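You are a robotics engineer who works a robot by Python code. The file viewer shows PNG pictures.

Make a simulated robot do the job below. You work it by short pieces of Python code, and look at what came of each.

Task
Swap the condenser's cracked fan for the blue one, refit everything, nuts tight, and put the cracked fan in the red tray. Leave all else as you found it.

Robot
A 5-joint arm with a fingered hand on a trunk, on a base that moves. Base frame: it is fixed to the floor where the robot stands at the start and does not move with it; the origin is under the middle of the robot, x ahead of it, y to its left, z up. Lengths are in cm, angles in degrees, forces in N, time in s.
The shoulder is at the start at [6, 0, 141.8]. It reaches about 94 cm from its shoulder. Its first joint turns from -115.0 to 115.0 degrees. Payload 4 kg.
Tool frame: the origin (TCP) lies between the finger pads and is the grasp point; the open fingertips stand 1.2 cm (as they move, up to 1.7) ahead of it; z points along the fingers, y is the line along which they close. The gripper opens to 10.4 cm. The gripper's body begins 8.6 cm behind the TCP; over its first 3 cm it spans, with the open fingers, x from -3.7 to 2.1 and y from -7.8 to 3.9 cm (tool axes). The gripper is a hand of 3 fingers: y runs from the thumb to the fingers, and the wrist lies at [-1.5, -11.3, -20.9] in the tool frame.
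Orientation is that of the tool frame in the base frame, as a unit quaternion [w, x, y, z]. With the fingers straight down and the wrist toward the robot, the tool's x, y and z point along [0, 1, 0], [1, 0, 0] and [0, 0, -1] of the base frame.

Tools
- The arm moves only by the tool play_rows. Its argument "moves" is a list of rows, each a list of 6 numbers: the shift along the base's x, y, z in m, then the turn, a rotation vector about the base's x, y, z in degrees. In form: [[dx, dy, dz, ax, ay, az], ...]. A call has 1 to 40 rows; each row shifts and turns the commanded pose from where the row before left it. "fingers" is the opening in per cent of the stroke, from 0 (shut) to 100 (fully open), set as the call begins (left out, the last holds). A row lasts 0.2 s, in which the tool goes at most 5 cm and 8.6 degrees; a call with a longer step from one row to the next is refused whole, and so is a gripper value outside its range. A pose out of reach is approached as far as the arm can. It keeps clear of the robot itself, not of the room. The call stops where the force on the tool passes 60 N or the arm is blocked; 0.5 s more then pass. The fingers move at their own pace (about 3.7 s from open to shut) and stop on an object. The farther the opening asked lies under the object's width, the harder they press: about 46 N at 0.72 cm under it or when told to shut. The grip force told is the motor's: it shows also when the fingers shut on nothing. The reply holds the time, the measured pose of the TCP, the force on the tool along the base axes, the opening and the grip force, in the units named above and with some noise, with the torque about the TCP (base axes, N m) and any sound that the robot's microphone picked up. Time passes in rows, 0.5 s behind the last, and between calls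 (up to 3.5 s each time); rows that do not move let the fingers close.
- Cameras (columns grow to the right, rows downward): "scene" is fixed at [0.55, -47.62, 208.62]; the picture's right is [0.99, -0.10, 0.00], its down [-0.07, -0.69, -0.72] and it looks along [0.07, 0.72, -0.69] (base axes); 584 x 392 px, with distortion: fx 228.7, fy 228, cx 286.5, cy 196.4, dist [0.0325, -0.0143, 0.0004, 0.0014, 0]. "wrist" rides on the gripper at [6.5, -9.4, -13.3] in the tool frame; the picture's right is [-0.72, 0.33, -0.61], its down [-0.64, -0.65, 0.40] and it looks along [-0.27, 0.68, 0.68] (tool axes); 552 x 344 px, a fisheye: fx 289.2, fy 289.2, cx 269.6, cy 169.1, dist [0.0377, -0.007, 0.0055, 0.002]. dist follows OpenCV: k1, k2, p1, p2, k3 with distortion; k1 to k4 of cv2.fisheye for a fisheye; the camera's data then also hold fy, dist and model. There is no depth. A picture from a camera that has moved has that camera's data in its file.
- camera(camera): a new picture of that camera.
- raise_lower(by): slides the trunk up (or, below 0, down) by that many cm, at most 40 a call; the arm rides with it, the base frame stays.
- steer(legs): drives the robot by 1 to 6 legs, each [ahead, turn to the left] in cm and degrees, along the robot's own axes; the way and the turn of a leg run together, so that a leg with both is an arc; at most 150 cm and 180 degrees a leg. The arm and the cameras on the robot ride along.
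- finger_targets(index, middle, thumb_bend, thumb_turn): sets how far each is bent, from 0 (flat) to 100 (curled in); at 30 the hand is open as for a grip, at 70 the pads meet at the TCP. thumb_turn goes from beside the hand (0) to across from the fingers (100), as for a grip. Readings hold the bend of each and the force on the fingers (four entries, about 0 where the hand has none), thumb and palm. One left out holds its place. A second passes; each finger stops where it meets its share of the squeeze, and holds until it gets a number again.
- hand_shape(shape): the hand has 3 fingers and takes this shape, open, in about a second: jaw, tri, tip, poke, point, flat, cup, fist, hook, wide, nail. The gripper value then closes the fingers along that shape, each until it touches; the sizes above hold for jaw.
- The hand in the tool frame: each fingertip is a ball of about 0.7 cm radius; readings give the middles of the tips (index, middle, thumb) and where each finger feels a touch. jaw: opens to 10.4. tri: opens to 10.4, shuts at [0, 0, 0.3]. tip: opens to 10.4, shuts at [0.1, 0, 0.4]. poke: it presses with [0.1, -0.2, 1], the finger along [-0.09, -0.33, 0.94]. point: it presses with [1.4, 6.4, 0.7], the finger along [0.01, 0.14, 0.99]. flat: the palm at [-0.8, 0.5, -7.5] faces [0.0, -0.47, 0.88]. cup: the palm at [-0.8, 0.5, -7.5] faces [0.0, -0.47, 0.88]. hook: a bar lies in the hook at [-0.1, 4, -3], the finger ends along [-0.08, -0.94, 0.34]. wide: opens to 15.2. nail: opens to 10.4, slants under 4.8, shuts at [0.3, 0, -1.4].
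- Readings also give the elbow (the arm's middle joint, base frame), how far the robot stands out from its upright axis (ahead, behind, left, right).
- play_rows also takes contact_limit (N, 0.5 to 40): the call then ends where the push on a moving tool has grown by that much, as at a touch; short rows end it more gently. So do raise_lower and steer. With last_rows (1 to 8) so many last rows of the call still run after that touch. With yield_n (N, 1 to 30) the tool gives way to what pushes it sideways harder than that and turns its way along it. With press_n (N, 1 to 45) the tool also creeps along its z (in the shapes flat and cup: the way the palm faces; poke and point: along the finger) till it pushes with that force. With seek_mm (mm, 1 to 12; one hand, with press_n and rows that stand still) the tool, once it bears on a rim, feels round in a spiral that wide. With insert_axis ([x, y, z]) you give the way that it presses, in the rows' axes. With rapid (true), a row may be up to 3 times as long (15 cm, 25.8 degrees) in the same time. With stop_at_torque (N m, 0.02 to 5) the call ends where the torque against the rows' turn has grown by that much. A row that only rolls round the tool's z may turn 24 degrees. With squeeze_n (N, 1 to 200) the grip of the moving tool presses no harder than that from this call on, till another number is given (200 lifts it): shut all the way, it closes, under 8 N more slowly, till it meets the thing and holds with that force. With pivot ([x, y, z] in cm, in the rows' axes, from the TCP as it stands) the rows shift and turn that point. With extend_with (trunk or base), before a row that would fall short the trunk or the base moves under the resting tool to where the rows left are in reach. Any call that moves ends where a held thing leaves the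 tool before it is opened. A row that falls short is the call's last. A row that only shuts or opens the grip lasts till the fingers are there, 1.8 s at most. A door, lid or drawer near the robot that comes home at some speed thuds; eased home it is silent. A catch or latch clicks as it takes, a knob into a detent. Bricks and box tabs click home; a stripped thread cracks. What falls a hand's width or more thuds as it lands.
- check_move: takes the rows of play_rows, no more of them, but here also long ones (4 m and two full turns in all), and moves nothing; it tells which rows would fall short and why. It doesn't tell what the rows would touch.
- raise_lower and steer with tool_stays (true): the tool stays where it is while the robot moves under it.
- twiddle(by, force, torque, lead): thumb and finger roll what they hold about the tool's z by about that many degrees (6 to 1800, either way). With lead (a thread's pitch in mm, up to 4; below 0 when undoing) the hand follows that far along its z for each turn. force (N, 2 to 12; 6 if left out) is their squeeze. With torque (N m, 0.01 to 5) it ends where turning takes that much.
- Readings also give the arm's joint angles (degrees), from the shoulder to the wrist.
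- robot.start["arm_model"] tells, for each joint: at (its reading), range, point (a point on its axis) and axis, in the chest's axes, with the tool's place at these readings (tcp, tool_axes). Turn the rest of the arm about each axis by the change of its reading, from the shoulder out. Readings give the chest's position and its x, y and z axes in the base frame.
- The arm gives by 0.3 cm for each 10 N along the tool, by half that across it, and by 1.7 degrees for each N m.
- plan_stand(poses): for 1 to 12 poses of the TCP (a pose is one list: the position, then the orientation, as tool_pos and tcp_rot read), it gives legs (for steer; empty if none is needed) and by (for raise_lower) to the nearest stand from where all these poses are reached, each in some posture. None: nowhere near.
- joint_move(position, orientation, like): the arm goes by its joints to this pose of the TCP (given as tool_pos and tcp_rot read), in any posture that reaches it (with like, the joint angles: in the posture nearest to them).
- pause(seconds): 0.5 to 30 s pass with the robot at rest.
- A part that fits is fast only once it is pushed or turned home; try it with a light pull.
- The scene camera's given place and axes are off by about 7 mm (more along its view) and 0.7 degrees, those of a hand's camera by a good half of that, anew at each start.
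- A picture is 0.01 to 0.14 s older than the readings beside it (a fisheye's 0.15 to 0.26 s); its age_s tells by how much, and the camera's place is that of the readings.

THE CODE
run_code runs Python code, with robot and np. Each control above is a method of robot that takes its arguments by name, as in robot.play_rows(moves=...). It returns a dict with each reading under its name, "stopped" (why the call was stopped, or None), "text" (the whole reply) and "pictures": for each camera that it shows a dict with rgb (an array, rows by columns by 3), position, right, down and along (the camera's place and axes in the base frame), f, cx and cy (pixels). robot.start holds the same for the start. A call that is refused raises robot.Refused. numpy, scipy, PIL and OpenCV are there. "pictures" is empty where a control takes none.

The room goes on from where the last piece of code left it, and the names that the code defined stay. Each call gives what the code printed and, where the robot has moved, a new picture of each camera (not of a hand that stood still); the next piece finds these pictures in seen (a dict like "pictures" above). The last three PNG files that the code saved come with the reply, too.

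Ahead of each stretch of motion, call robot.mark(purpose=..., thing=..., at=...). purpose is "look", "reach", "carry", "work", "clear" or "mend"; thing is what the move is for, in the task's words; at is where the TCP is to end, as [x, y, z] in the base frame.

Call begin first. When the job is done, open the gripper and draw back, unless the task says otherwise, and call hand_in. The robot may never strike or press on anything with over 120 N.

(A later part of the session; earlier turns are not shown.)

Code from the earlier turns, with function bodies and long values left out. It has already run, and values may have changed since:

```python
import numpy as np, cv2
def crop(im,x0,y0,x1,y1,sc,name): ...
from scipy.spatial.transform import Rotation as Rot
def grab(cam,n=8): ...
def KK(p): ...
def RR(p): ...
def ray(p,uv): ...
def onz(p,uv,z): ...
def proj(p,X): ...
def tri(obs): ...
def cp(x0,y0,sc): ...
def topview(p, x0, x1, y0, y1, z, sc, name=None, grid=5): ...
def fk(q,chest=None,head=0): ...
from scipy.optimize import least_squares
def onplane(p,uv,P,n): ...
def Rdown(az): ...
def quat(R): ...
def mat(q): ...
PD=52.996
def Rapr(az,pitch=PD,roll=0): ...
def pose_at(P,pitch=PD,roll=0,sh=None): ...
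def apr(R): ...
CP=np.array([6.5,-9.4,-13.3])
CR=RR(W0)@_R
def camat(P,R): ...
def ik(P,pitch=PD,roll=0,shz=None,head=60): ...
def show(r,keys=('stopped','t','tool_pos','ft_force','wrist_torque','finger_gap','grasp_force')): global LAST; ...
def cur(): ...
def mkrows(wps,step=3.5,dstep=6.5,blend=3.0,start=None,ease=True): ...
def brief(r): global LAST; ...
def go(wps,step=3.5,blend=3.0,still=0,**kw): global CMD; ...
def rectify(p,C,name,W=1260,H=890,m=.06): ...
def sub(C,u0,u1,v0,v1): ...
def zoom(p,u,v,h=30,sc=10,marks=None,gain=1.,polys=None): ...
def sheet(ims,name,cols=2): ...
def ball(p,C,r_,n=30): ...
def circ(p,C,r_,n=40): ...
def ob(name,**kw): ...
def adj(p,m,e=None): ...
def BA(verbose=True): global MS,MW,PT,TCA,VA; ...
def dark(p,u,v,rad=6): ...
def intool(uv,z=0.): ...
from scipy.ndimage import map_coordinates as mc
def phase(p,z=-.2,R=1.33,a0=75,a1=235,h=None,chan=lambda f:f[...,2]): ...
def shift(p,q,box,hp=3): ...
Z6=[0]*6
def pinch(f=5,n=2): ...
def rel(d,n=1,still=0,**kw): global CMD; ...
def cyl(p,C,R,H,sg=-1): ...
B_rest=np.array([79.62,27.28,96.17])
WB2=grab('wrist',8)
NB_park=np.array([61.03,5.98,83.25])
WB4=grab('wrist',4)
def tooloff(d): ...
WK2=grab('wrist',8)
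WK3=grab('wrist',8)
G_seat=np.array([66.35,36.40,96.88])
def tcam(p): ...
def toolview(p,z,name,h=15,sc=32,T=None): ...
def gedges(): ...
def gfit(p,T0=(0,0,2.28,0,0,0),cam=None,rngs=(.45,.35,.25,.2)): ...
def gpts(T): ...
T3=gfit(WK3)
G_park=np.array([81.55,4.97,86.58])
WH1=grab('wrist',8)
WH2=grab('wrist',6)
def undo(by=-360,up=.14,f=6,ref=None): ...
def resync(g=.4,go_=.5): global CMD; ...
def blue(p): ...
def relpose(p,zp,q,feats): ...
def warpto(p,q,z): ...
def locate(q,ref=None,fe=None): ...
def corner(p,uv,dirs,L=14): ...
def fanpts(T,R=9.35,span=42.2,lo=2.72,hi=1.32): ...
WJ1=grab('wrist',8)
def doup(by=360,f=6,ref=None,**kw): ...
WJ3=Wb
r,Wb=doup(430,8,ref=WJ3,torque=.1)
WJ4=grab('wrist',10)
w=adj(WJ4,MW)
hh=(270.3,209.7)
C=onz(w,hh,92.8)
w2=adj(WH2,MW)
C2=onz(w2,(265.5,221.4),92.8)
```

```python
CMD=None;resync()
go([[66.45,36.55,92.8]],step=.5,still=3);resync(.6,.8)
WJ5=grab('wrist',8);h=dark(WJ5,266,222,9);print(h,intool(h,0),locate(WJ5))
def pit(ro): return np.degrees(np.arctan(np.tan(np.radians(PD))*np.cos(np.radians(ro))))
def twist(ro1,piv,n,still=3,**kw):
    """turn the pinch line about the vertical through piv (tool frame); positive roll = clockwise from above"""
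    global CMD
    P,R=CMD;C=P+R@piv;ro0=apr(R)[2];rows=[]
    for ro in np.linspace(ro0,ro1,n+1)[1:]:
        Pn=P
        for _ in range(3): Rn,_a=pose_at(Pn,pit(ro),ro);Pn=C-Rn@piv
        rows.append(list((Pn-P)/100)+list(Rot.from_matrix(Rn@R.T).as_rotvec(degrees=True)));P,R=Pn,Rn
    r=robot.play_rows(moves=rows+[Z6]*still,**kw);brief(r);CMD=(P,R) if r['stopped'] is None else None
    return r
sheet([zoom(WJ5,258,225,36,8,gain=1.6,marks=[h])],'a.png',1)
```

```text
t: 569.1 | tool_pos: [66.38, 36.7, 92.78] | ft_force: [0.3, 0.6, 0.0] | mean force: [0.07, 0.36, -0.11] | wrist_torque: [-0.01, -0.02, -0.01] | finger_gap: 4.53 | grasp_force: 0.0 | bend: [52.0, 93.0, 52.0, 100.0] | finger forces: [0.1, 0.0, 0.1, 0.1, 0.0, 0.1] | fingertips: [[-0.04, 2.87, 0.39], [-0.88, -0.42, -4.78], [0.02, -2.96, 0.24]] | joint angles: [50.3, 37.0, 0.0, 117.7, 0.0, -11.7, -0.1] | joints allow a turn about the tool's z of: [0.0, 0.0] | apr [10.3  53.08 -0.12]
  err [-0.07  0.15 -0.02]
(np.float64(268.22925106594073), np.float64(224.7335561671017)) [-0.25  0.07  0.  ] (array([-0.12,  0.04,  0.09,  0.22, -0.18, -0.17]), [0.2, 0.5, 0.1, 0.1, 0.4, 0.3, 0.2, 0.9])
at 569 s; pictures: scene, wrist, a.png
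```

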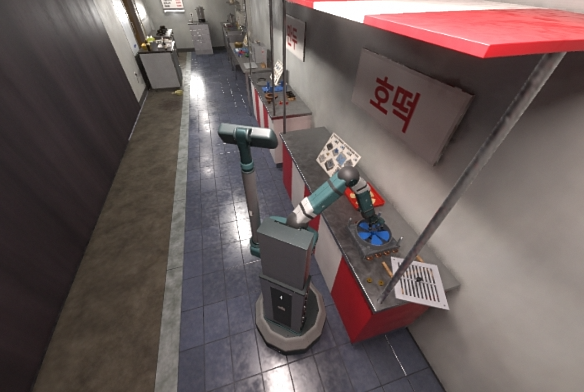

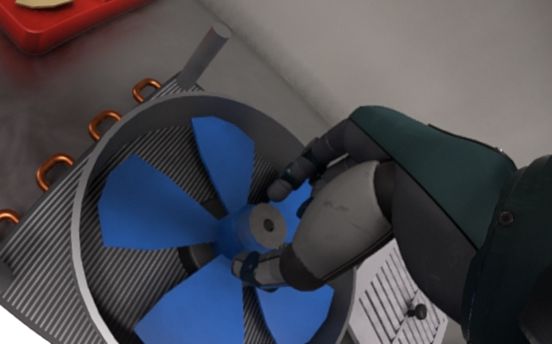

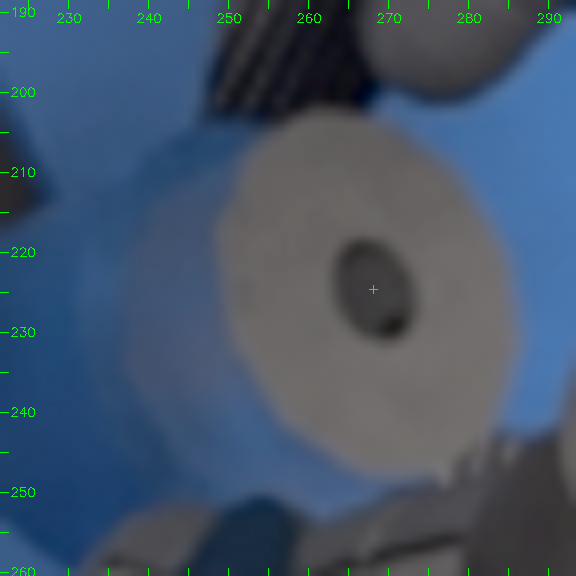

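```python
rel(tooloff([-.25,-.03,.05]),1,4,fingers=0,squeeze_n=12);resync(.3,.3)
PIV=np.array([0,-.1,.38])
r=twist(16,PIV,8,stop_at_torque=.2)
WJ6=grab('wrist',6)
sheet([zoom(p,258,225,36,8,gain=1.6) for p in(WJ5,WJ6)],'a.png',2)
```

```text
t: 570.6 | tool_pos: [66.41, 36.45, 92.77] | ft_force: [0.1, -0.5, -0.2] | mean force: [0.02, 0.13, -0.1] | wrist_torque: [-0.01, -0.02, -0.04] | finger_gap: 2.4 | grasp_force: 12.0 | bend: [60.0, 94.0, 60.0, 100.0] | finger forces: [6.6, 0.1, 0.0, 0.1, 6.4, 0.0] | fingertips: [[0.0, 1.93, 0.4], [-0.88, -0.34, -4.91], [0.01, -1.9, 0.33]] | touch: [[0.03, 1.43, 0.39], -, [-0.06, -1.42, 0.29]] | joint angles: [50.5, 37.0, 0.0, 117.8, 0.0, -11.8, -0.3] | joints allow a turn about the tool's z of: [0.0, 0.0] | apr [10.3  53.08 -0.12]
t: 575.1 | tool_pos: [66.4, 36.42, 92.77] | ft_force: [1.6, 1.3, 0.8] | mean force: [1.18, 0.65, 0.7] | wrist_torque: [-0.01, -0.06, 0.25] | finger_gap: 2.22 | grasp_force: 12.1 | bend: [61.0, 100.0, 61.0, 100.0] | finger forces: [13.5, 0.0, 0.0, 0.0, 11.9, 0.0] | fingertips: [[-0.04, 1.76, 0.33], [-0.82, -0.28, -5.95], [-0.11, -1.91, 0.32]] | touch: [[-0.1, 1.29, 0.42], -, [0.1, -1.42, 0.2]] | joint angles: [51.5, 37.1, 0.0, 119.5, 0.0, -14.7, 15.7] | joints allow a turn about the tool's z of: [0.0, 0.0] | apr [ 9.19 51.9  15.65]
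at 575 s; pictures: scene, wrist, a.png
```

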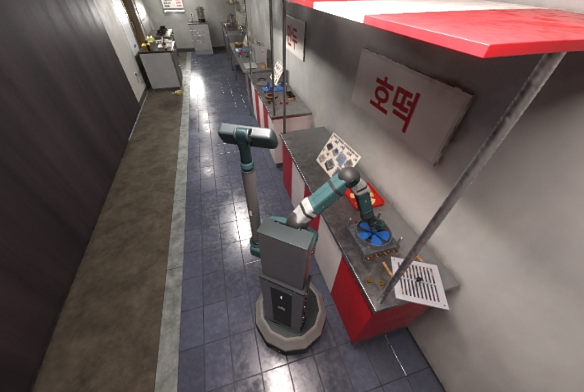

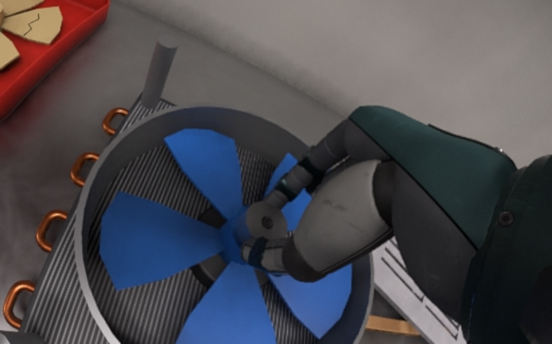

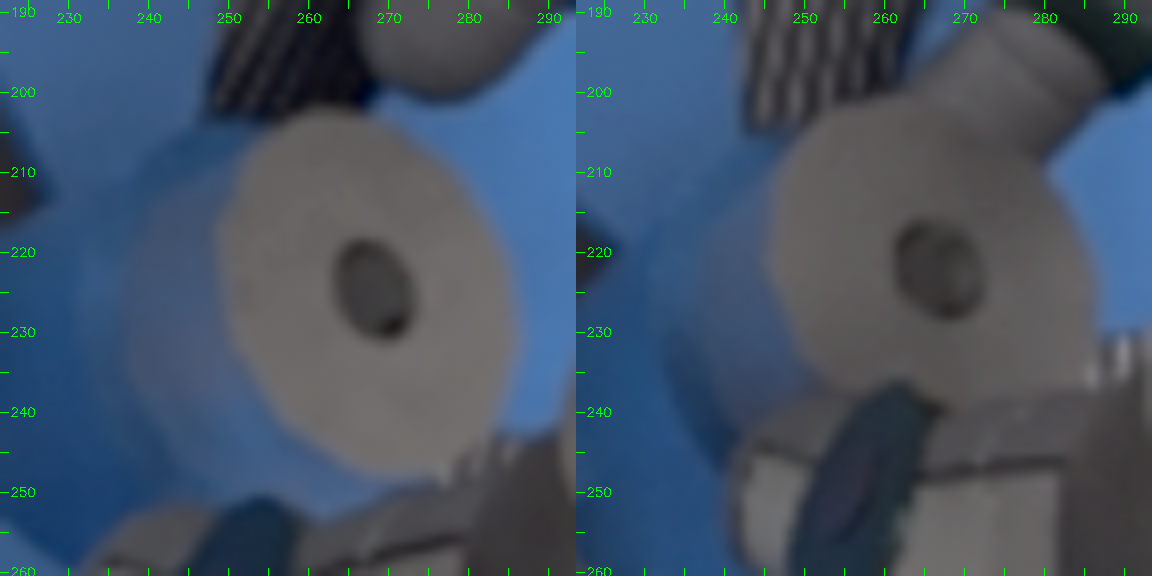

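```python
robot.mark(purpose='clear',thing='hub nut',at=[66.4,36.4,99])
brief(robot.play_rows(moves=[Z6],fingers=44));resync(.3,.3)
robot.mark(purpose='reach',thing='grille',at=G_park.tolist())
p0=CMD[0]
go([[p0[0],p0[1],100,pit(8),8],[79,10,100],[81.5,4.95,92.5]],step=4.5,blend=4);resync(.4,.5)
brief(robot.hand_shape(shape='tri'));resync(.4,.5)
go([[81.5,4.95,88.6]],step=.6,fingers=42,still=2);resync(.3,.5)
WG0=grab('wrist',6);T=gfit(WG0,(0.06,.1,4.5,.2,.2,.6));print(T)
```

```text
t: 577.0 | tool_pos: [66.47, 36.34, 92.83] | ft_force: [0.3, -0.2, -0.2] | mean force: [0.25, 0.25, 0.19] | wrist_torque: [0.0, 0.03, 0.01] | finger_gap: 4.52 | grasp_force: 0.0 | bend: [51.0, 93.0, 52.0, 100.0] | finger forces: [0.0, 0.0, 0.0, 0.0, 0.0, 0.0] | fingertips: [[-0.05, 3.02, 0.34], [-0.94, -0.37, -4.73], [0.0, -3.08, 0.34]] | joint angles: [51.7, 37.1, 0.0, 119.5, 0.0, -14.6, 15.9] | joints allow a turn about the tool's z of: [0.0, 0.0] | apr [ 9.13 52.05 15.97]
t: 579.7 | tool_pos: [81.5, 4.95, 92.59] | ft_force: [0.4, -0.5, -0.1] | wrist_torque: [-0.02, -0.01, 0.01] | finger_gap: 4.52 | grasp_force: 0.1 | bend: [51.0, 93.0, 52.0, 100.0] | finger forces: [0.0, 0.1, 0.0, 0.1, 0.1, 0.1] | fingertips: [[-0.05, 3.02, 0.34], [-0.94, -0.37, -4.73], [0.0, -3.08, 0.34]] | joint angles: [78.9, 56.6, 0.0, 76.3, 0.0, 10.2, 0.1] | joints allow a turn about the tool's z of: [0.0, 0.0] | apr [-18.2   53.18   0.23]
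  err [0.   0.   0.09]
t: 580.6 | tool_pos: [81.49, 4.96, 92.58] | ft_force: [-0.8, -0.9, -0.4] | wrist_torque: [0.07, 0.0, 0.01] | finger_gap: 9.3 | grasp_force: 0.1 | bend: [31.0, 34.0, 35.0, 98.0] | finger forces: [0.0, 0.0, 0.0, 0.0, 0.1, 0.0] | fingertips: [[0.75, 5.78, 0.36], [-0.92, 5.44, 0.47], [-0.01, -5.91, 0.18]] | joint angles: [78.9, 56.6, 0.0, 76.3, 0.0, 10.1, 0.1] | apr [-18.17  53.02   0.27]
t: 582.7 | tool_pos: [81.5, 4.93, 88.53] | ft_force: [0.3, 0.2, 0.2] | mean force: [0.06, 0.02, -0.14] | wrist_torque: [-0.01, -0.02, -0.01] | finger_gap: 4.42 | grasp_force: 0.1 | bend: [53.0, 53.0, 52.0, 100.0] | finger forces: [0.0, 0.1, 0.1, 0.0, 0.1, 0.0] | fingertips: [[0.78, 2.96, 0.43], [-0.89, 2.95, 0.49], [0.01, -2.97, 0.33]] | joint angles: [79.0, 61.3, 0.0, 74.7, 0.0, 7.1, 0.1] | joints allow a turn about the tool's z of: [0.0, 0.0] | apr [-18.17  53.02   0.27]
  err [ 0.   -0.02 -0.07]
(array([-0.03,  0.03,  4.38, -0.05, -0.13,  0.3 ]), np.float64(0.008959934027579664), 194)
at 583 s; pictures: scene, wrist
```

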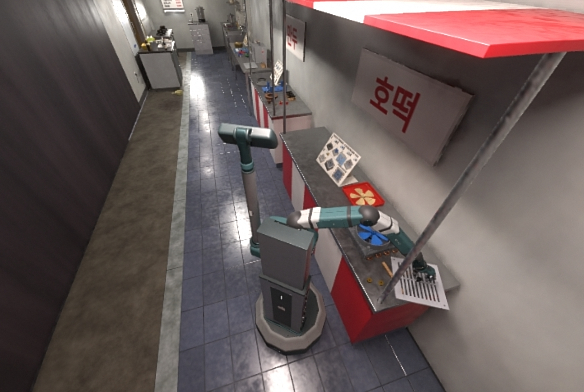

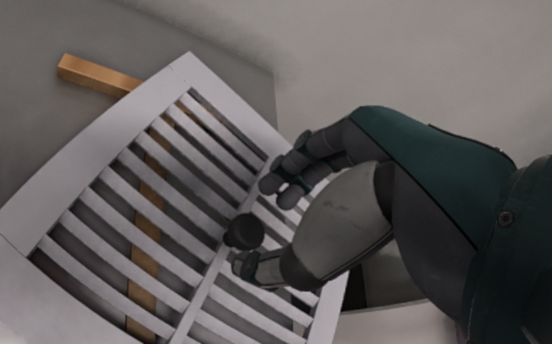

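```python
tgt=CMD[0]+tooloff([-.05,-.02,2.05])
go([list(tgt)],step=.6,fingers=30);resync(.3,.5)
r=robot.play_rows(moves=[Z6]*4,fingers=0,squeeze_n=18);brief(r);resync(.3,.3)
WG1=grab('wrist',6);T=gfit(WG1,(0.0,.05,2.35,0,0,.4));print(T)
assert min(r['finger forces'][0],r['finger forces'][1],r['finger forces'][4])>2
robot.mark(purpose='carry',thing='grille',at=G_seat.tolist())
p0=CMD[0]
go([[p0[0],p0[1],102],[66.4,36.4,102],[66.4,36.4,100]],step=2.2,blend=2.5,still=4);resync(.5,.7)
WG2=grab('wrist',8);T=gfit(WG2,T[0]);print(T,gpts(T[0]))
```

```text
t: 584.0 | tool_pos: [81.48, 4.86, 86.64] | ft_force: [-0.2, 0.3, -0.5] | wrist_torque: [-0.01, -0.01, -0.02] | finger_gap: 3.22 | grasp_force: 0.0 | bend: [58.0, 58.0, 57.0, 100.0] | finger forces: [0.0, 0.1, 0.0, 0.1, 0.1, 0.0] | fingertips: [[0.9, 2.28, 0.35], [-0.83, 2.15, 0.41], [0.01, -2.42, 0.34]] | joint angles: [79.0, 63.7, 0.0, 73.7, 0.0, 5.7, 0.1] | joints allow a turn about the tool's z of: [0.0, 0.0] | apr [-18.38  53.     0.  ]
  err [ 0.02 -0.04  0.11]
t: 585.8 | tool_pos: [81.48, 4.86, 86.65] | ft_force: [-0.3, 0.3, 0.3] | mean force: [0.38, -0.14, 0.51] | wrist_torque: [0.03, -0.04, 0.0] | finger_gap: 1.8 | grasp_force: 12.1 | bend: [63.0, 66.0, 62.0, 100.0] | finger forces: [7.2, 4.6, 0.0, 0.0, 11.4, 0.0] | fingertips: [[0.86, 1.44, 0.47], [-0.84, 1.3, 0.22], [0.06, -1.8, 0.32]] | touch: [[0.68, 1.18, 0.48], [-0.64, 1.0, 0.43], [0.05, -1.37, 0.4]] | joint angles: [79.0, 63.7, 0.0, 73.7, 0.0, 5.6, 0.1] | joints allow a turn about the tool's z of: [0.0, 0.0] | apr [-18.38  53.     0.  ]
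(array([ 0.06,  0.01,  2.4 ,  0.02, -0.05,  0.25]), np.float64(0.008743034323320131), 195)
t: 591.7 | tool_pos: [66.37, 36.46, 100.03] | ft_force: [-0.1, 0.4, -2.7] | mean force: [0.33, -0.13, -3.11] | wrist_torque: [0.0, 0.03, 0.02] | finger_gap: 1.6 | grasp_force: 18.3 | bend: [64.0, 66.0, 62.0, 100.0] | finger forces: [11.2, 6.0, 0.0, 0.0, 14.8, 0.1] | fingertips: [[0.86, 1.44, 0.47], [-0.85, 1.29, 0.42], [-0.06, -1.71, 0.24]] | touch: [[0.74, 1.12, 0.44], [-0.59, 0.97, 0.39], [0.11, -1.11, 0.44]] | joint angles: [50.5, 26.7, 0.0, 118.8, 0.0, -2.6, -0.3] | joints allow a turn about the tool's z of: [0.0, 0.0] | apr [10.07 52.94 -0.41]
  err [-0.03  0.06  0.03]
(array([ 0.14, -0.03,  2.53,  2.65,  1.7 , -1.13]), np.float64(0.008003588811758888), 192) [[ 11.06 -11.38   1.69]
 [-10.77  11.32   3.38]]
at 592 s; pictures: scene, wrist
```

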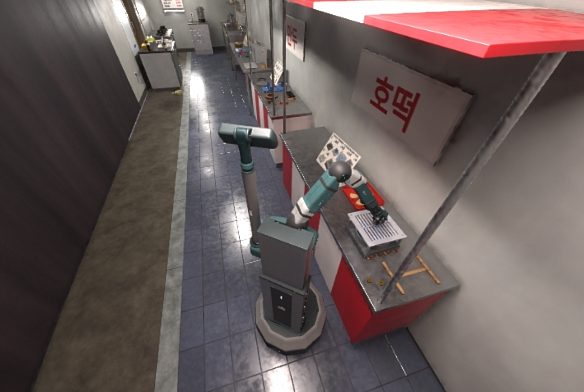

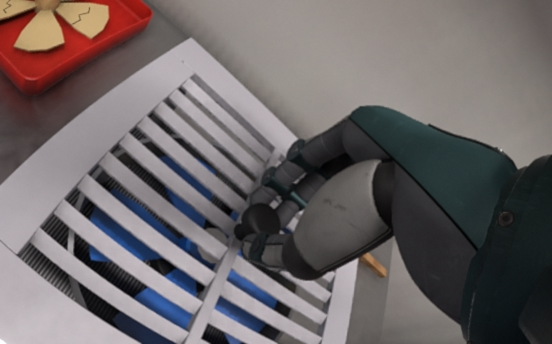

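```python
def finyaw(p,z=86.1,box=(8.6,11.6,-9.5,-4.5),C=(66.5,36.42)):
    w=adj(p,MW);g=p['rgb'].astype(float).mean(2);best=[]
    A=np.arange(8,13,.05)
    for a_ in A:
        e1=np.array([np.cos(np.radians(a_)),np.sin(np.radians(a_)),0]);e2=np.array([-e1[1],e1[0],0])
        Vv,Uu=np.meshgrid(np.arange(box[0],box[1],.04),np.arange(box[2],box[3],.1),indexing='ij')
        uv=proj(w,(np.array([*C,z])+Uu[...,None]*e1+Vv[...,None]*e2).reshape(-1,3));I=mc(g,[uv[:,1],uv[:,0]],order=1).reshape(Vv.shape)
        best.append((np.diff(I.mean(1))**2).sum())
    return A[np.argmax(best)]
for n in['WH0','WH1','WF0','WN4','WJ1','WJ5']:
    print(n,[round(finyaw(globals()[n],z,bx),2) for z in(86.1,) for bx in[(9.5,11.3,-8.5,-3),(10.3,12.6,-8,6)]])
ims=[]
for n in['WH0','WJ1','WJ5']:
    w=adj(globals()[n],MW)
    ims+=[topview(w,73,78,47,52,94.0,70,None,1),topview(w,51,56,43,48,94.0,70,None,1),topview(w,64,69,34,39,91.5 if n=='WJ1' else 92.8,70,None,1)]
sheet(ims,'a.png',3)
topview(adj(WJ1,MW),48,86,18,56,86.1,26,'b.png',2)
topview(adj(WG2,MW),62,71,32,41,92.8,70,'c.png',1);
```

```text
WH0 [np.float64(10.55), np.float64(10.75)]
WH1 [np.float64(10.6), np.float64(10.95)]
WF0 [np.float64(11.0), np.float64(10.8)]
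WN4 [np.float64(10.65), np.float64(11.05)]
WJ1 [np.float64(10.95), np.float64(10.85)]
WJ5 [np.float64(10.9), np.float64(10.8)]
at 592 s; pictures: a.png, b.png, c.png
```

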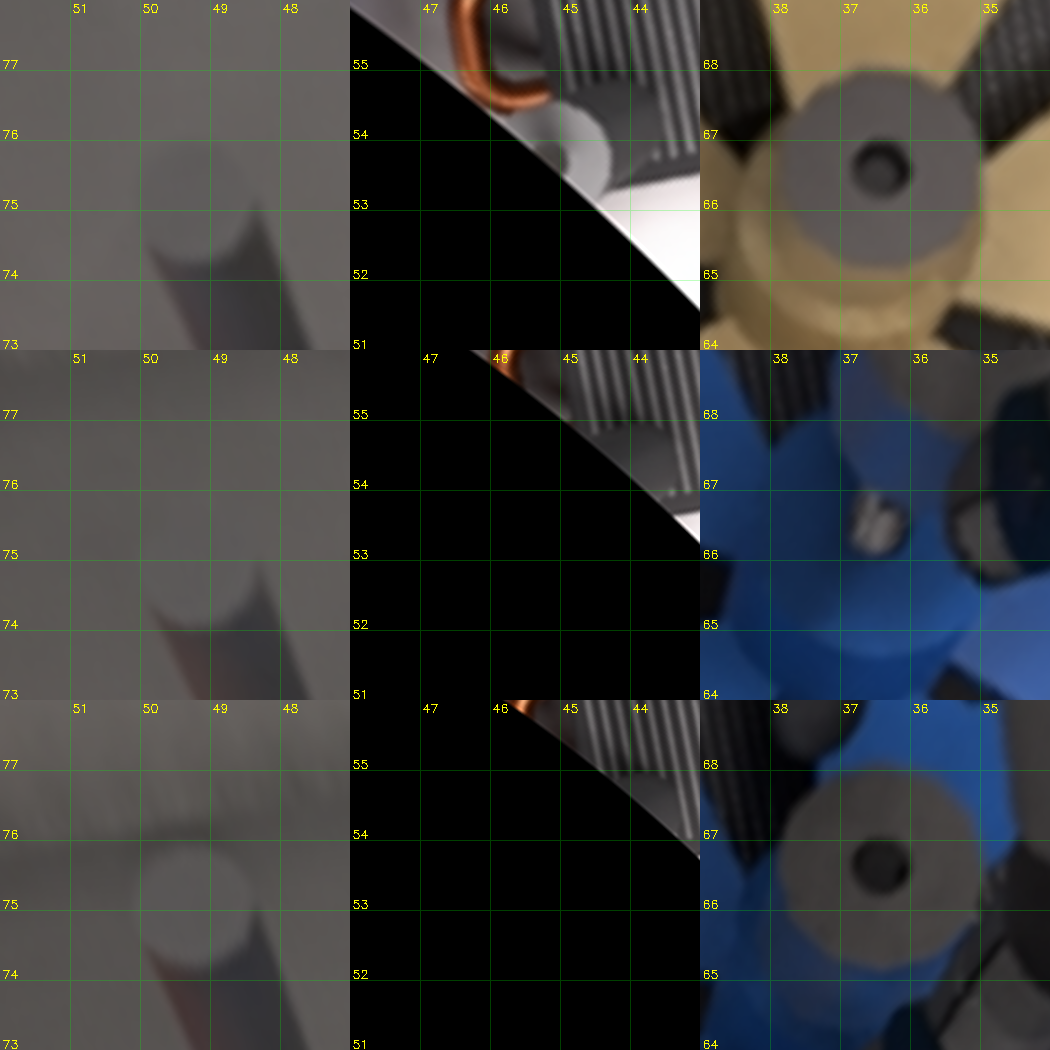

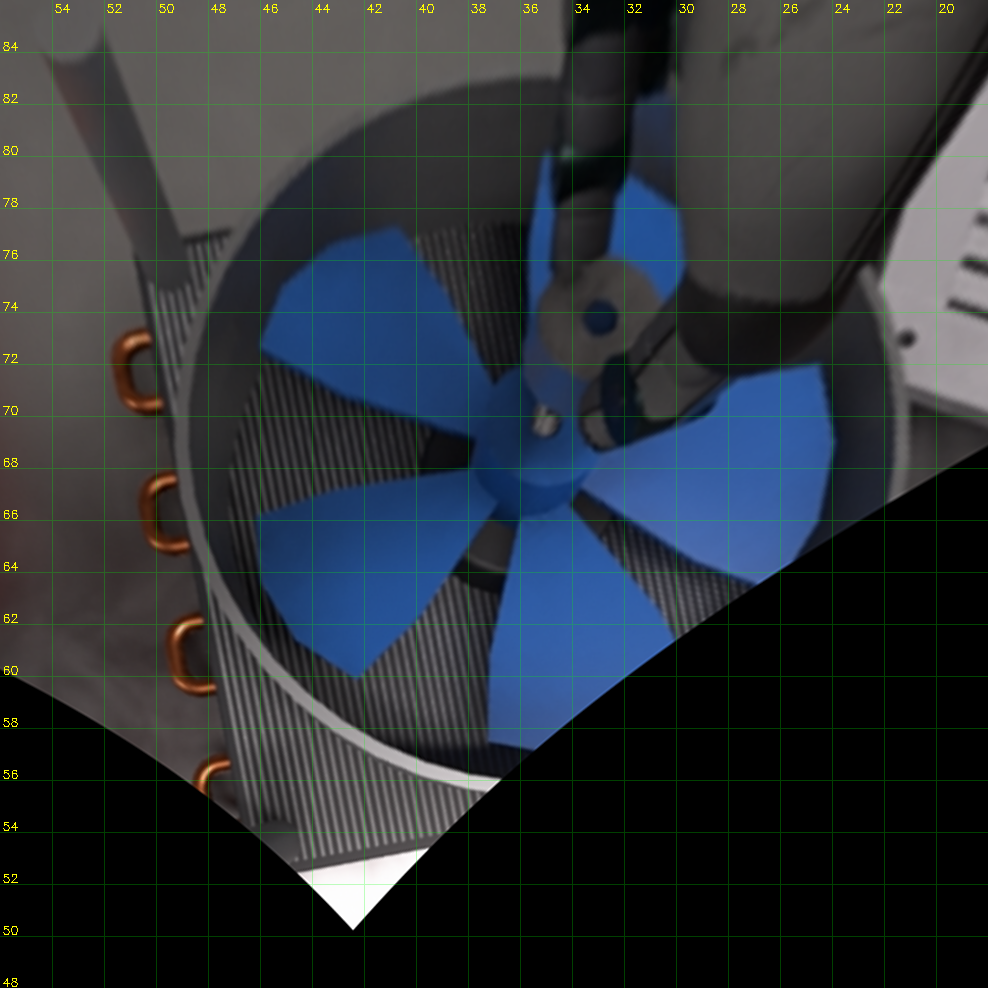

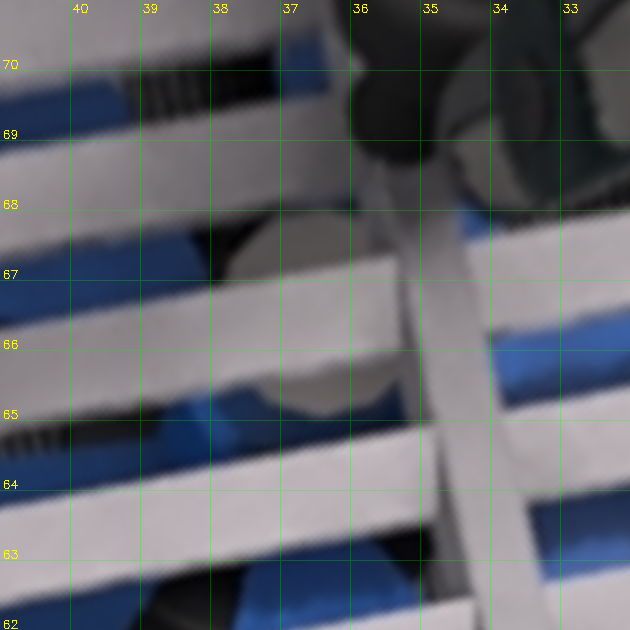

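```python
def tpose(p):
    Rt=Rot.from_matrix(RR(p).T@CR).as_matrix();return p['position']-Rt@CP,Rt
HO=11.1
def holes(T,P,R,d=.8):
    return (Rot.from_rotvec(T[3:],degrees=True).apply([[HO,-HO,d],[-HO,HO,d]])+T[:3])@R.T+P
def studs(C,yaw):
    e1=np.array([np.cos(np.radians(yaw)),np.sin(np.radians(yaw))]);e2=np.array([-e1[1],e1[0]]);return np.array([C+HO*(e2-e1),C-HO*(e2-e1)])
ST=studs(np.array([66.53,36.39]),10.82);print(ST)
print('seated before',holes(T3[0],*tpose(WK3)),holes(gfit(WK2)[0],*tpose(WK2)))
Pc,Rc=tpose(WG2);print(Pc,apr(Rc),CMD[0],apr(CMD[1]));print('now',holes(T[0],Pc,Rc))
print('fin yaw in this picture',finyaw(WG2,86.1,(2,9,-9,4)),finyaw(WK3,86.1,(2,9,-9,4)),finyaw(WK2,86.1,(2,9,-9,4)))
def solve(T,ST,zmid,pitch):
    f=lambda x:np.r_[(holes(T,x[:3],pose_at(x[:3],pitch,x[3])[0])[:,:2]-ST).ravel(),holes(T,x[:3],pose_at(x[:3],pitch,x[3])[0])[:,2].mean()-zmid]
    x=least_squares(f,[66.4,36.4,99,0]).x;return x,holes(T,x[:3],pose_at(x[:3],pitch,x[3])[0])
for pi in(53,50.3,49.3): print(pi,solve(T[0],ST,96.4,pi))
```

```text
[[53.54 45.21]
 [79.52 27.57]]
seated before [[53.53 45.25 93.74]
 [79.46 27.54 93.73]] [[53.63 45.36 93.76]
 [79.53 27.62 93.68]]
[66.41 36.43 99.8 ] [10.13 52.87 -0.37] [ 66.39  36.43 100.02] [10.17 52.94 -0.23]
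now [[53.24 45.22 97.24]
 [79.4  27.92 95.69]]
fin yaw in this picture 10.85000000000004 10.750000000000039 10.650000000000038
53 (array([66.63, 36.23, 99.73,  0.3 ]), array([[53.56, 45.19, 97.28],
       [79.5 , 27.59, 95.52]]))
50.3 (array([66.47, 36.2 , 99.73,  0.39]), array([[53.55, 45.21, 96.76],
       [79.51, 27.57, 96.04]]))
49.3 (array([66.41, 36.19, 99.73,  0.4 ]), array([[53.54, 45.21, 96.56],
       [79.52, 27.57, 96.24]]))
at 592 s; pictures: none, as the robot has not moved
```

```python
x,_=solve(T[0],ST,96.5,49.5)
go([[x[0],x[1],x[2]+.1,49.5,x[3]+.1]],step=.2,still=4) if False else None
rows,end=mkrows([[x[0],x[1],x[2]+.1,49.5,x[3]+.1]],step=.2,dstep=1.)
brief(robot.play_rows(moves=rows+[Z6]*3));CMD=end;resync(.3,.4)
WG3=grab('wrist',8);T=gfit(WG3,T[0]);print(T)
Pc,Rc=tpose(WG3);print(Pc,apr(Rc),CMD[0],apr(CMD[1]));print('now',holes(T[0],Pc,Rc),holes(T[0],*CMD),ST)
print('fin yaw',finyaw(WG3,86.1,(2,9,-9,4)))
w=adj(WG3,MW);C=np.array([66.53,36.39,92.8])
sheet([zoom(w,215,243,28,14,gain=1.4,polys=[circ(w,C,1.44),circ(w,C-[0,0,1.3],1.83)])],'a.png',1)
```

```text
t: 593.4 | tool_pos: [66.47, 36.1, 99.88] | ft_force: [-1.0, -0.4, -4.2] | mean force: [-0.27, -0.32, -3.27] | wrist_torque: [-0.03, -0.01, 0.03] | finger_gap: 1.59 | grasp_force: 17.7 | bend: [64.0, 66.0, 62.0, 100.0] | finger forces: [11.2, 5.6, 0.0, 0.0, 14.8, 0.0] | fingertips: [[1.0, 1.46, 0.43], [-0.85, 1.29, 0.42], [-0.06, -1.71, 0.24]] | touch: [[0.84, 1.17, 0.48], [-0.61, 1.01, 0.44], [0.09, -1.23, 0.38]] | joint angles: [50.8, 26.5, 0.0, 121.2, 0.0, -8.1, 0.5] | joints allow a turn about the tool's z of: [0.0, 0.0] | apr [ 9.94 49.64  0.45]
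(array([ 0.14, -0.04,  2.54,  2.98,  1.5 , -1.51]), np.float64(0.008864014572991685), 194)
[66.51 36.17 99.76] [ 9.63 49.56  0.3 ] [66.44 36.16 99.92] [ 9.93 49.55  0.49]
now [[53.59 45.15 96.64]
 [79.6  27.57 96.19]] [[53.49 45.11 96.82]
 [79.56 27.61 96.33]] [[53.54 45.21]
 [79.52 27.57]]
fin yaw 10.700000000000038
at 593 s; pictures: scene, wrist, a.png
```

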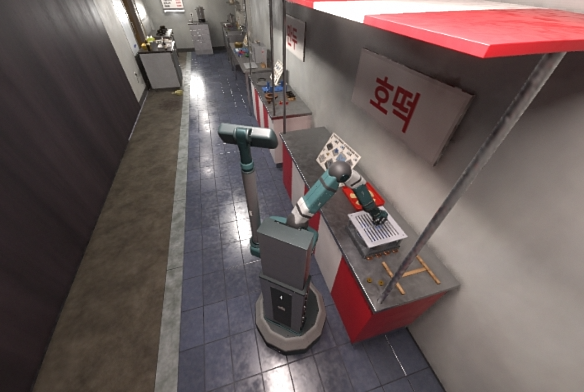

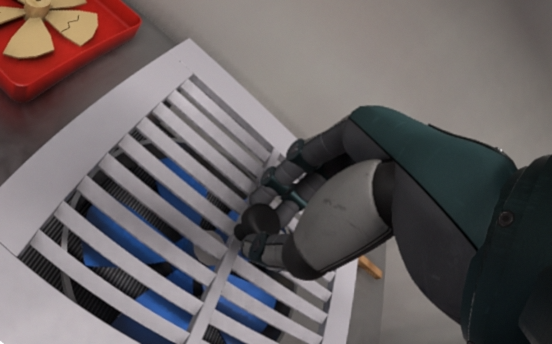

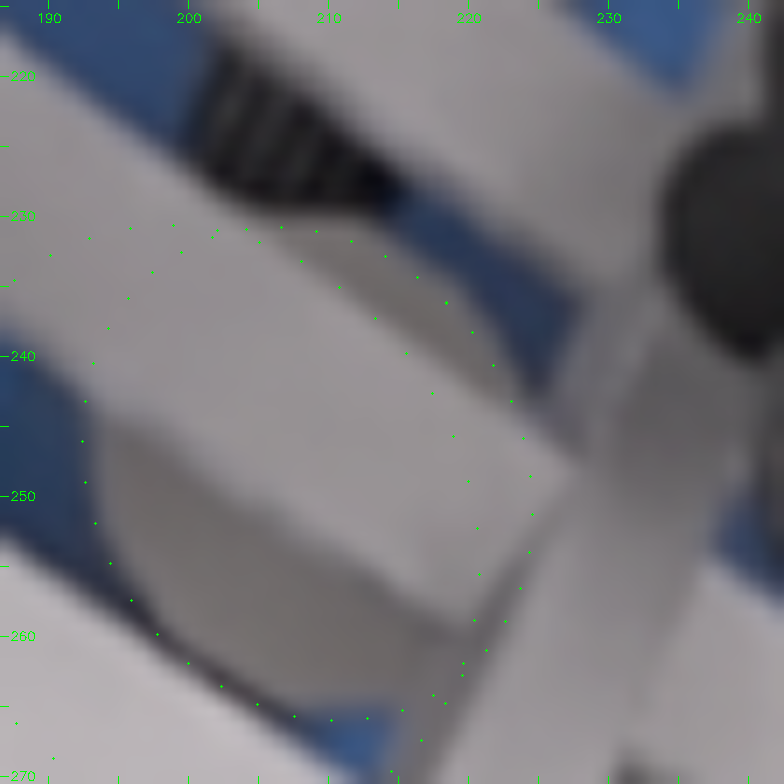

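```python
rows=[[.0005,.0002,-.001,0,0,0]]+[[0,0,-.002,0,0,0]]*15
r=robot.play_rows(moves=rows,contact_limit=4.5);brief(r);CMD=None
brief(robot.pause(seconds=.5));resync()
WG4=grab('wrist',8);T=gfit(WG4,T[0]);T=gfit(WG4,T[0]);print(T)
Pc,Rc=tpose(WG4);print('now',holes(T[0],Pc,Rc),holes(T[0],*CMD),ST)
```

```text
t: 597.3 | tool_pos: [66.44, 36.22, 97.19] | ft_force: [-0.6, 0.2, -1.3] | wrist_torque: [-0.03, 0.01, 0.05] | finger_gap: 1.67 | grasp_force: 17.8 | bend: [64.0, 66.0, 62.0, 100.0] | finger forces: [13.3, 7.0, 0.0, 0.0, 16.3, 0.0] | fingertips: [[0.72, 1.56, 0.46], [-1.03, 1.35, 0.4], [-0.12, -1.7, 0.24]] | touch: [[0.62, 1.1, 0.55], [-0.53, 1.05, 0.42], [0.02, -1.17, 0.4]] | joint angles: [50.7, 30.4, 0.0, 121.0, 0.0, -11.8, 0.5] | joints allow a turn about the tool's z of: [0.0, 0.0] | stopped in row 16: the force on the tool changed by as much as was asked; the commanded pose now lies on the row's line, as far along as the tool got | apr [10.03 49.55  0.56]
t: 597.8 | tool_pos: [66.44, 36.21, 97.19] | ft_force: [-0.4, 0.9, -2.7] | mean force: [-0.49, 0.84, -1.97] | wrist_torque: [0.02, 0.06, 0.04] | finger_gap: 1.67 | grasp_force: 18.0 | bend: [64.0, 66.0, 62.0, 100.0] | finger forces: [13.2, 7.0, 0.0, 0.0, 16.3, 0.0] | fingertips: [[0.72, 1.56, 0.46], [-1.03, 1.35, 0.4], [-0.12, -1.7, 0.24]] | touch: [[0.59, 1.16, 0.46], [-0.54, 0.98, 0.33], [-0.02, -1.17, 0.36]] | joint angles: [50.7, 30.4, 0.0, 121.1, 0.0, -11.8, 0.5] | apr [10.03 49.55  0.56]
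(array([ 0.03, -0.09,  2.54,  3.38, -0.22, -1.16]), np.float64(0.009198347098984483), 194)
now [[53.57 45.15 93.74]
 [79.51 27.46 93.71]] [[53.51 45.09 93.86]
 [79.47 27.44 93.83]] [[53.54 45.21]
 [79.52 27.57]]
at 598 s; pictures: scene, wrist
```

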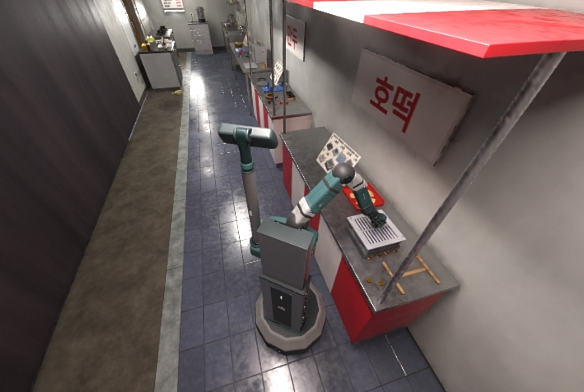

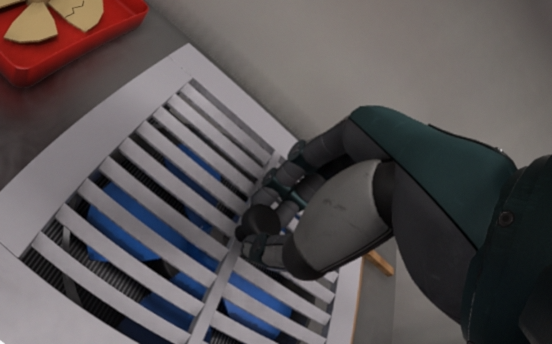

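```python
robot.mark(purpose='clear',thing='grille',at=[66.4,36.2,102])
brief(robot.play_rows(moves=[Z6],fingers=42));resync()
robot.mark(purpose='reach',thing='far brass nut',at=NB_park.tolist())
p0=CMD[0]
go([[p0[0],p0[1],102.5,51,0],[61.6,8.5,101],[61.03,5.98,95],[61.03,5.98,90]],step=4.5,blend=3);resync(.4,.6)
brief(robot.hand_shape(shape='tip'));resync(.4,.5)
go([[61.0,5.97,83.36]],step=.62,fingers=36,still=2);resync(.3)
Wa=grab('wrist',4);h=dark(Wa,265,222,8);print(h,intool(h,.13),dark(WB4,265,222,8))
```

```text
t: 599.0 | tool_pos: [66.45, 36.21, 97.18] | ft_force: [-0.1, -0.2, 0.3] | mean force: [0.01, -0.09, -0.23] | wrist_torque: [0.01, 0.0, -0.03] | finger_gap: 4.37 | grasp_force: 0.0 | bend: [53.0, 53.0, 53.0, 100.0] | finger forces: [0.0, 0.0, 0.0, 0.0, 0.0, 0.0] | fingertips: [[0.82, 2.97, 0.39], [-0.89, 2.87, 0.45], [-0.06, -3.02, 0.34]] | joint angles: [50.7, 30.5, 0.0, 121.1, 0.0, -11.9, 0.5] | joints allow a turn about the tool's z of: [0.0, 0.0] | apr [ 9.83 49.48  0.43]
t: 601.7 | tool_pos: [61.11, 5.99, 89.99] | ft_force: [0.5, 0.3, 0.4] | wrist_torque: [-0.04, 0.02, 0.03] | finger_gap: 4.37 | grasp_force: 0.1 | bend: [53.0, 53.0, 53.0, 100.0] | finger forces: [0.0, 0.0, 0.0, 0.1, 0.0, 0.0] | fingertips: [[0.82, 2.97, 0.39], [-0.89, 2.87, 0.45], [-0.06, -3.02, 0.34]] | joint angles: [85.1, 39.4, 0.0, 121.8, 0.0, -18.1, -0.2] | joints allow a turn about the tool's z of: [0.0, 0.0] | apr [-24.33  53.     0.  ]
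  err [ 0.08  0.01 -0.01]
t: 602.6 | tool_pos: [61.12, 5.99, 89.97] | ft_force: [-0.3, 0.0, 0.1] | wrist_torque: [0.01, -0.01, -0.01] | finger_gap: 9.48 | grasp_force: 0.1 | bend: [32.0, 91.0, 34.0, 98.0] | finger forces: [0.0, 0.0, 0.0, 0.0, 0.0, 0.1] | fingertips: [[-0.05, 5.36, 0.38], [-0.89, -0.48, -4.43], [0.01, -5.96, 0.23]] | joint angles: [85.1, 39.4, 0.0, 121.8, 0.0, -18.2, -0.2] | apr [-24.33  53.     0.  ]
t: 605.5 | tool_pos: [61.02, 6.1, 83.27] | ft_force: [-0.2, 0.1, 0.5] | mean force: [-0.38, 0.28, -0.05] | wrist_torque: [0.0, -0.01, -0.01] | finger_gap: 3.64 | grasp_force: 0.0 | bend: [55.0, 93.0, 56.0, 100.0] | finger forces: [0.0, 0.1, 0.0, 0.1, 0.0, 0.0] | fingertips: [[0.03, 2.55, 0.45], [-0.88, -0.4, -4.67], [-0.02, -2.75, 0.34]] | joint angles: [85.1, 50.1, 0.0, 118.3, 0.0, -25.4, -0.2] | joints allow a turn about the tool's z of: [0.0, 0.0] | apr [-24.36  53.06  -0.16]
  err [ 0.02  0.13 -0.09]
(np.float64(265.5443851944793), np.float64(221.82904642409036)) [-0.06  0.21  0.13] (np.float64(266.0460605398317), np.float64(221.64643208392525))
at 606 s; pictures: scene, wrist
```

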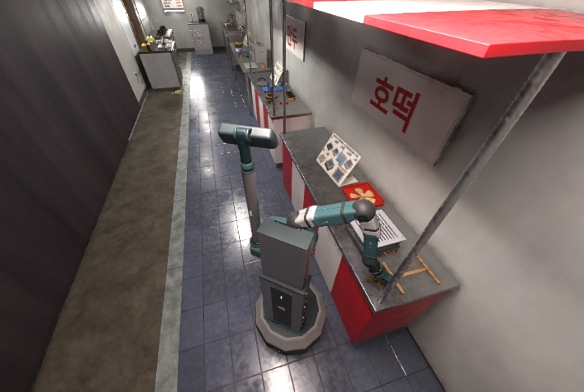

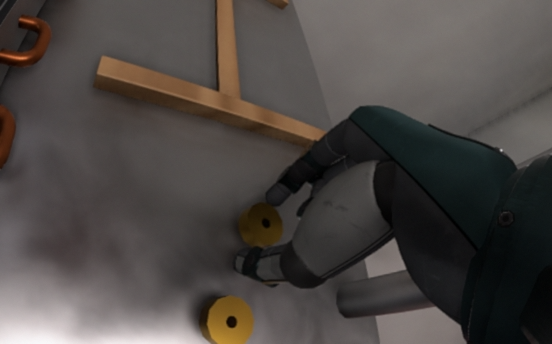

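```python
r=rel([0,0,.04],1,3,fingers=0,squeeze_n=5);resync(.3)
WC0=grab('wrist',6);print(dark(WC0,265,222,8))
assert r['finger forces'][0]>2 and r['finger forces'][4]>2
robot.mark(purpose='carry',thing='far brass nut',at=B_rest.tolist())
p0=CMD[0]
go([[p0[0],p0[1],90],[70,14,101.5],[79.5,27.45,101.5],[79.5,27.45,99.0]],step=4,blend=4,still=4);resync(.5,.6)
WC1=grab('wrist',8);print(dark(WC1,265,222,8))
sheet([zoom(p,250,226,32,9,gain=1.4) for p in(WC0,WC1,WB2)],'a.png',2)
```

```text
t: 607.2 | tool_pos: [61.03, 5.95, 83.47] | ft_force: [-0.3, -0.8, -0.1] | mean force: [-0.2, 0.0, 0.2] | wrist_torque: [-0.01, 0.02, 0.0] | finger_gap: 2.19 | grasp_force: 4.8 | bend: [61.0, 98.0, 61.0, 100.0] | finger forces: [4.4, 0.0, 0.0, 0.1, 4.4, 0.0] | fingertips: [[-0.03, 1.81, 0.45], [-0.84, -0.43, -5.39], [0.07, -1.87, 0.27]] | touch: [[0.02, 1.29, 0.36], -, [0.17, -1.35, 0.32]] | joint angles: [85.2, 50.1, 0.0, 118.4, 0.0, -25.5, 0.1] | joints allow a turn about the tool's z of: [0.0, 0.0] | apr [-24.28  53.03   0.27]
(np.float64(265.94502334586036), np.float64(219.3467144972099))
t: 610.5 | tool_pos: [79.47, 27.44, 98.89] | ft_force: [0.3, -0.1, 0.0] | mean force: [0.27, 0.21, -0.32] | wrist_torque: [-0.02, 0.0, -0.05] | finger_gap: 2.19 | grasp_force: 4.7 | bend: [61.0, 100.0, 61.0, 100.0] | finger forces: [4.4, 0.0, 0.0, 0.0, 4.3, 0.0] | fingertips: [[-0.03, 1.81, 0.45], [-0.91, -0.29, -5.69], [0.07, -1.87, 0.27]] | touch: [[0.05, 1.31, 0.37], -, [0.09, -1.33, 0.24]] | joint angles: [60.3, 42.4, 0.0, 91.8, 0.0, 8.7, 0.3] | joints allow a turn about the tool's z of: [0.0, 0.0] | apr [ 0.57 52.91  0.41]
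  err [-0.03 -0.01 -0.11]
(np.float64(265.2977346278317), np.float64(219.96532593619975))
at 611 s; pictures: scene, wrist, a.png
```

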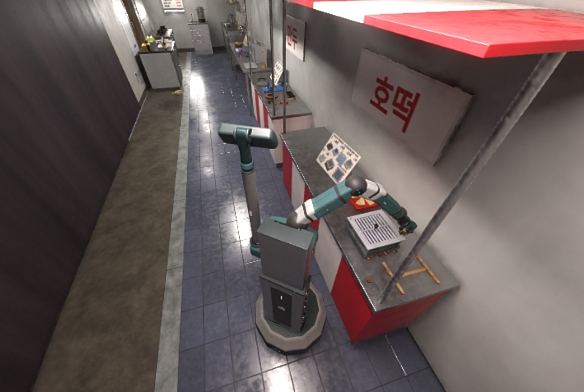

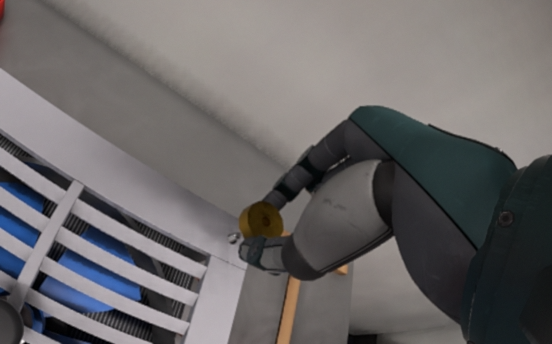

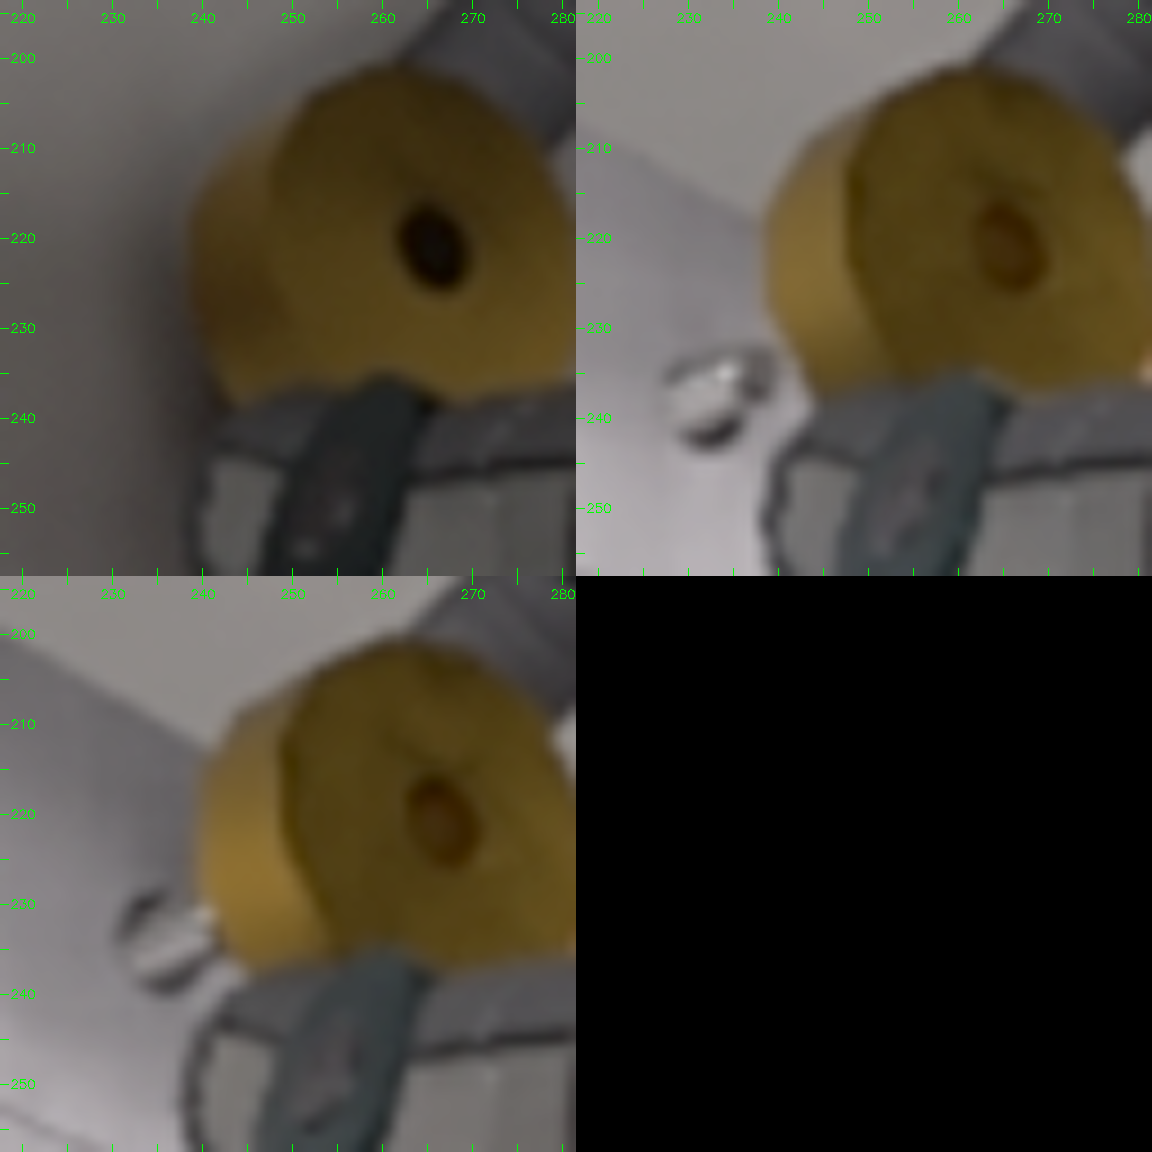

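```python
zc=CMD[0][2]
ks=intool((231.4,237.7),zc-94.56);kt=intool((236.6,235.3),zc-95.33);kn=intool((265.8,221.0),0.1);print(ks,kt,kn,'old',intool((235.4,234.6),3.25),intool((266.8,220.9),.1))
d=(ks+kt)/2-kn;tgt=CMD[0]+tooloff([d[0],d[1],d[2]]);print(tgt)
r=go([[tgt[0],tgt[1],97.2],[tgt[0],tgt[1],95.85]],step=.3,blend=.2,contact_limit=2)
WC2=grab('wrist',6);print(dark(WC2,265,222,8))
sheet([zoom(p,255,226,40,7,gain=1.4) for p in(WC1,WC2)],'a.png',2)
```

```text
[-0.13  0.22  4.38] [-0.11  0.21  3.61] [-0.04  0.25  0.1 ] old [ 0.14 -0.02  3.25] [-0.1  0.3  0.1]
[79.45 27.38 95.04]
t: 613.3 | tool_pos: [79.5, 27.41, 96.19] | ft_force: [0.2, 0.1, -1.6] | wrist_torque: [0.03, 0.0, -0.02] | finger_gap: 2.36 | grasp_force: 4.8 | bend: [61.0, 100.0, 60.0, 100.0] | finger forces: [4.7, 0.1, 0.0, 0.0, 3.7, 0.0] | fingertips: [[-0.03, 1.81, 0.45], [-0.91, -0.29, -5.69], [0.01, -1.93, 0.19]] | touch: [[-0.02, 1.35, 0.42], -, [0.1, -1.3, 0.29]] | joint angles: [60.4, 45.3, 0.0, 91.6, 0.0, 6.0, 0.2] | joints allow a turn about the tool's z of: [0.0, 0.0] | stopped in row 11: the force on the tool changed by as much as was asked; the commanded pose now lies on the row's line, as far along as the tool got | apr [ 0.39 52.83  0.27]
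(np.float64(265.7999187605176), np.float64(219.71966575755815))
at 613 s; pictures: scene, wrist, a.png
```

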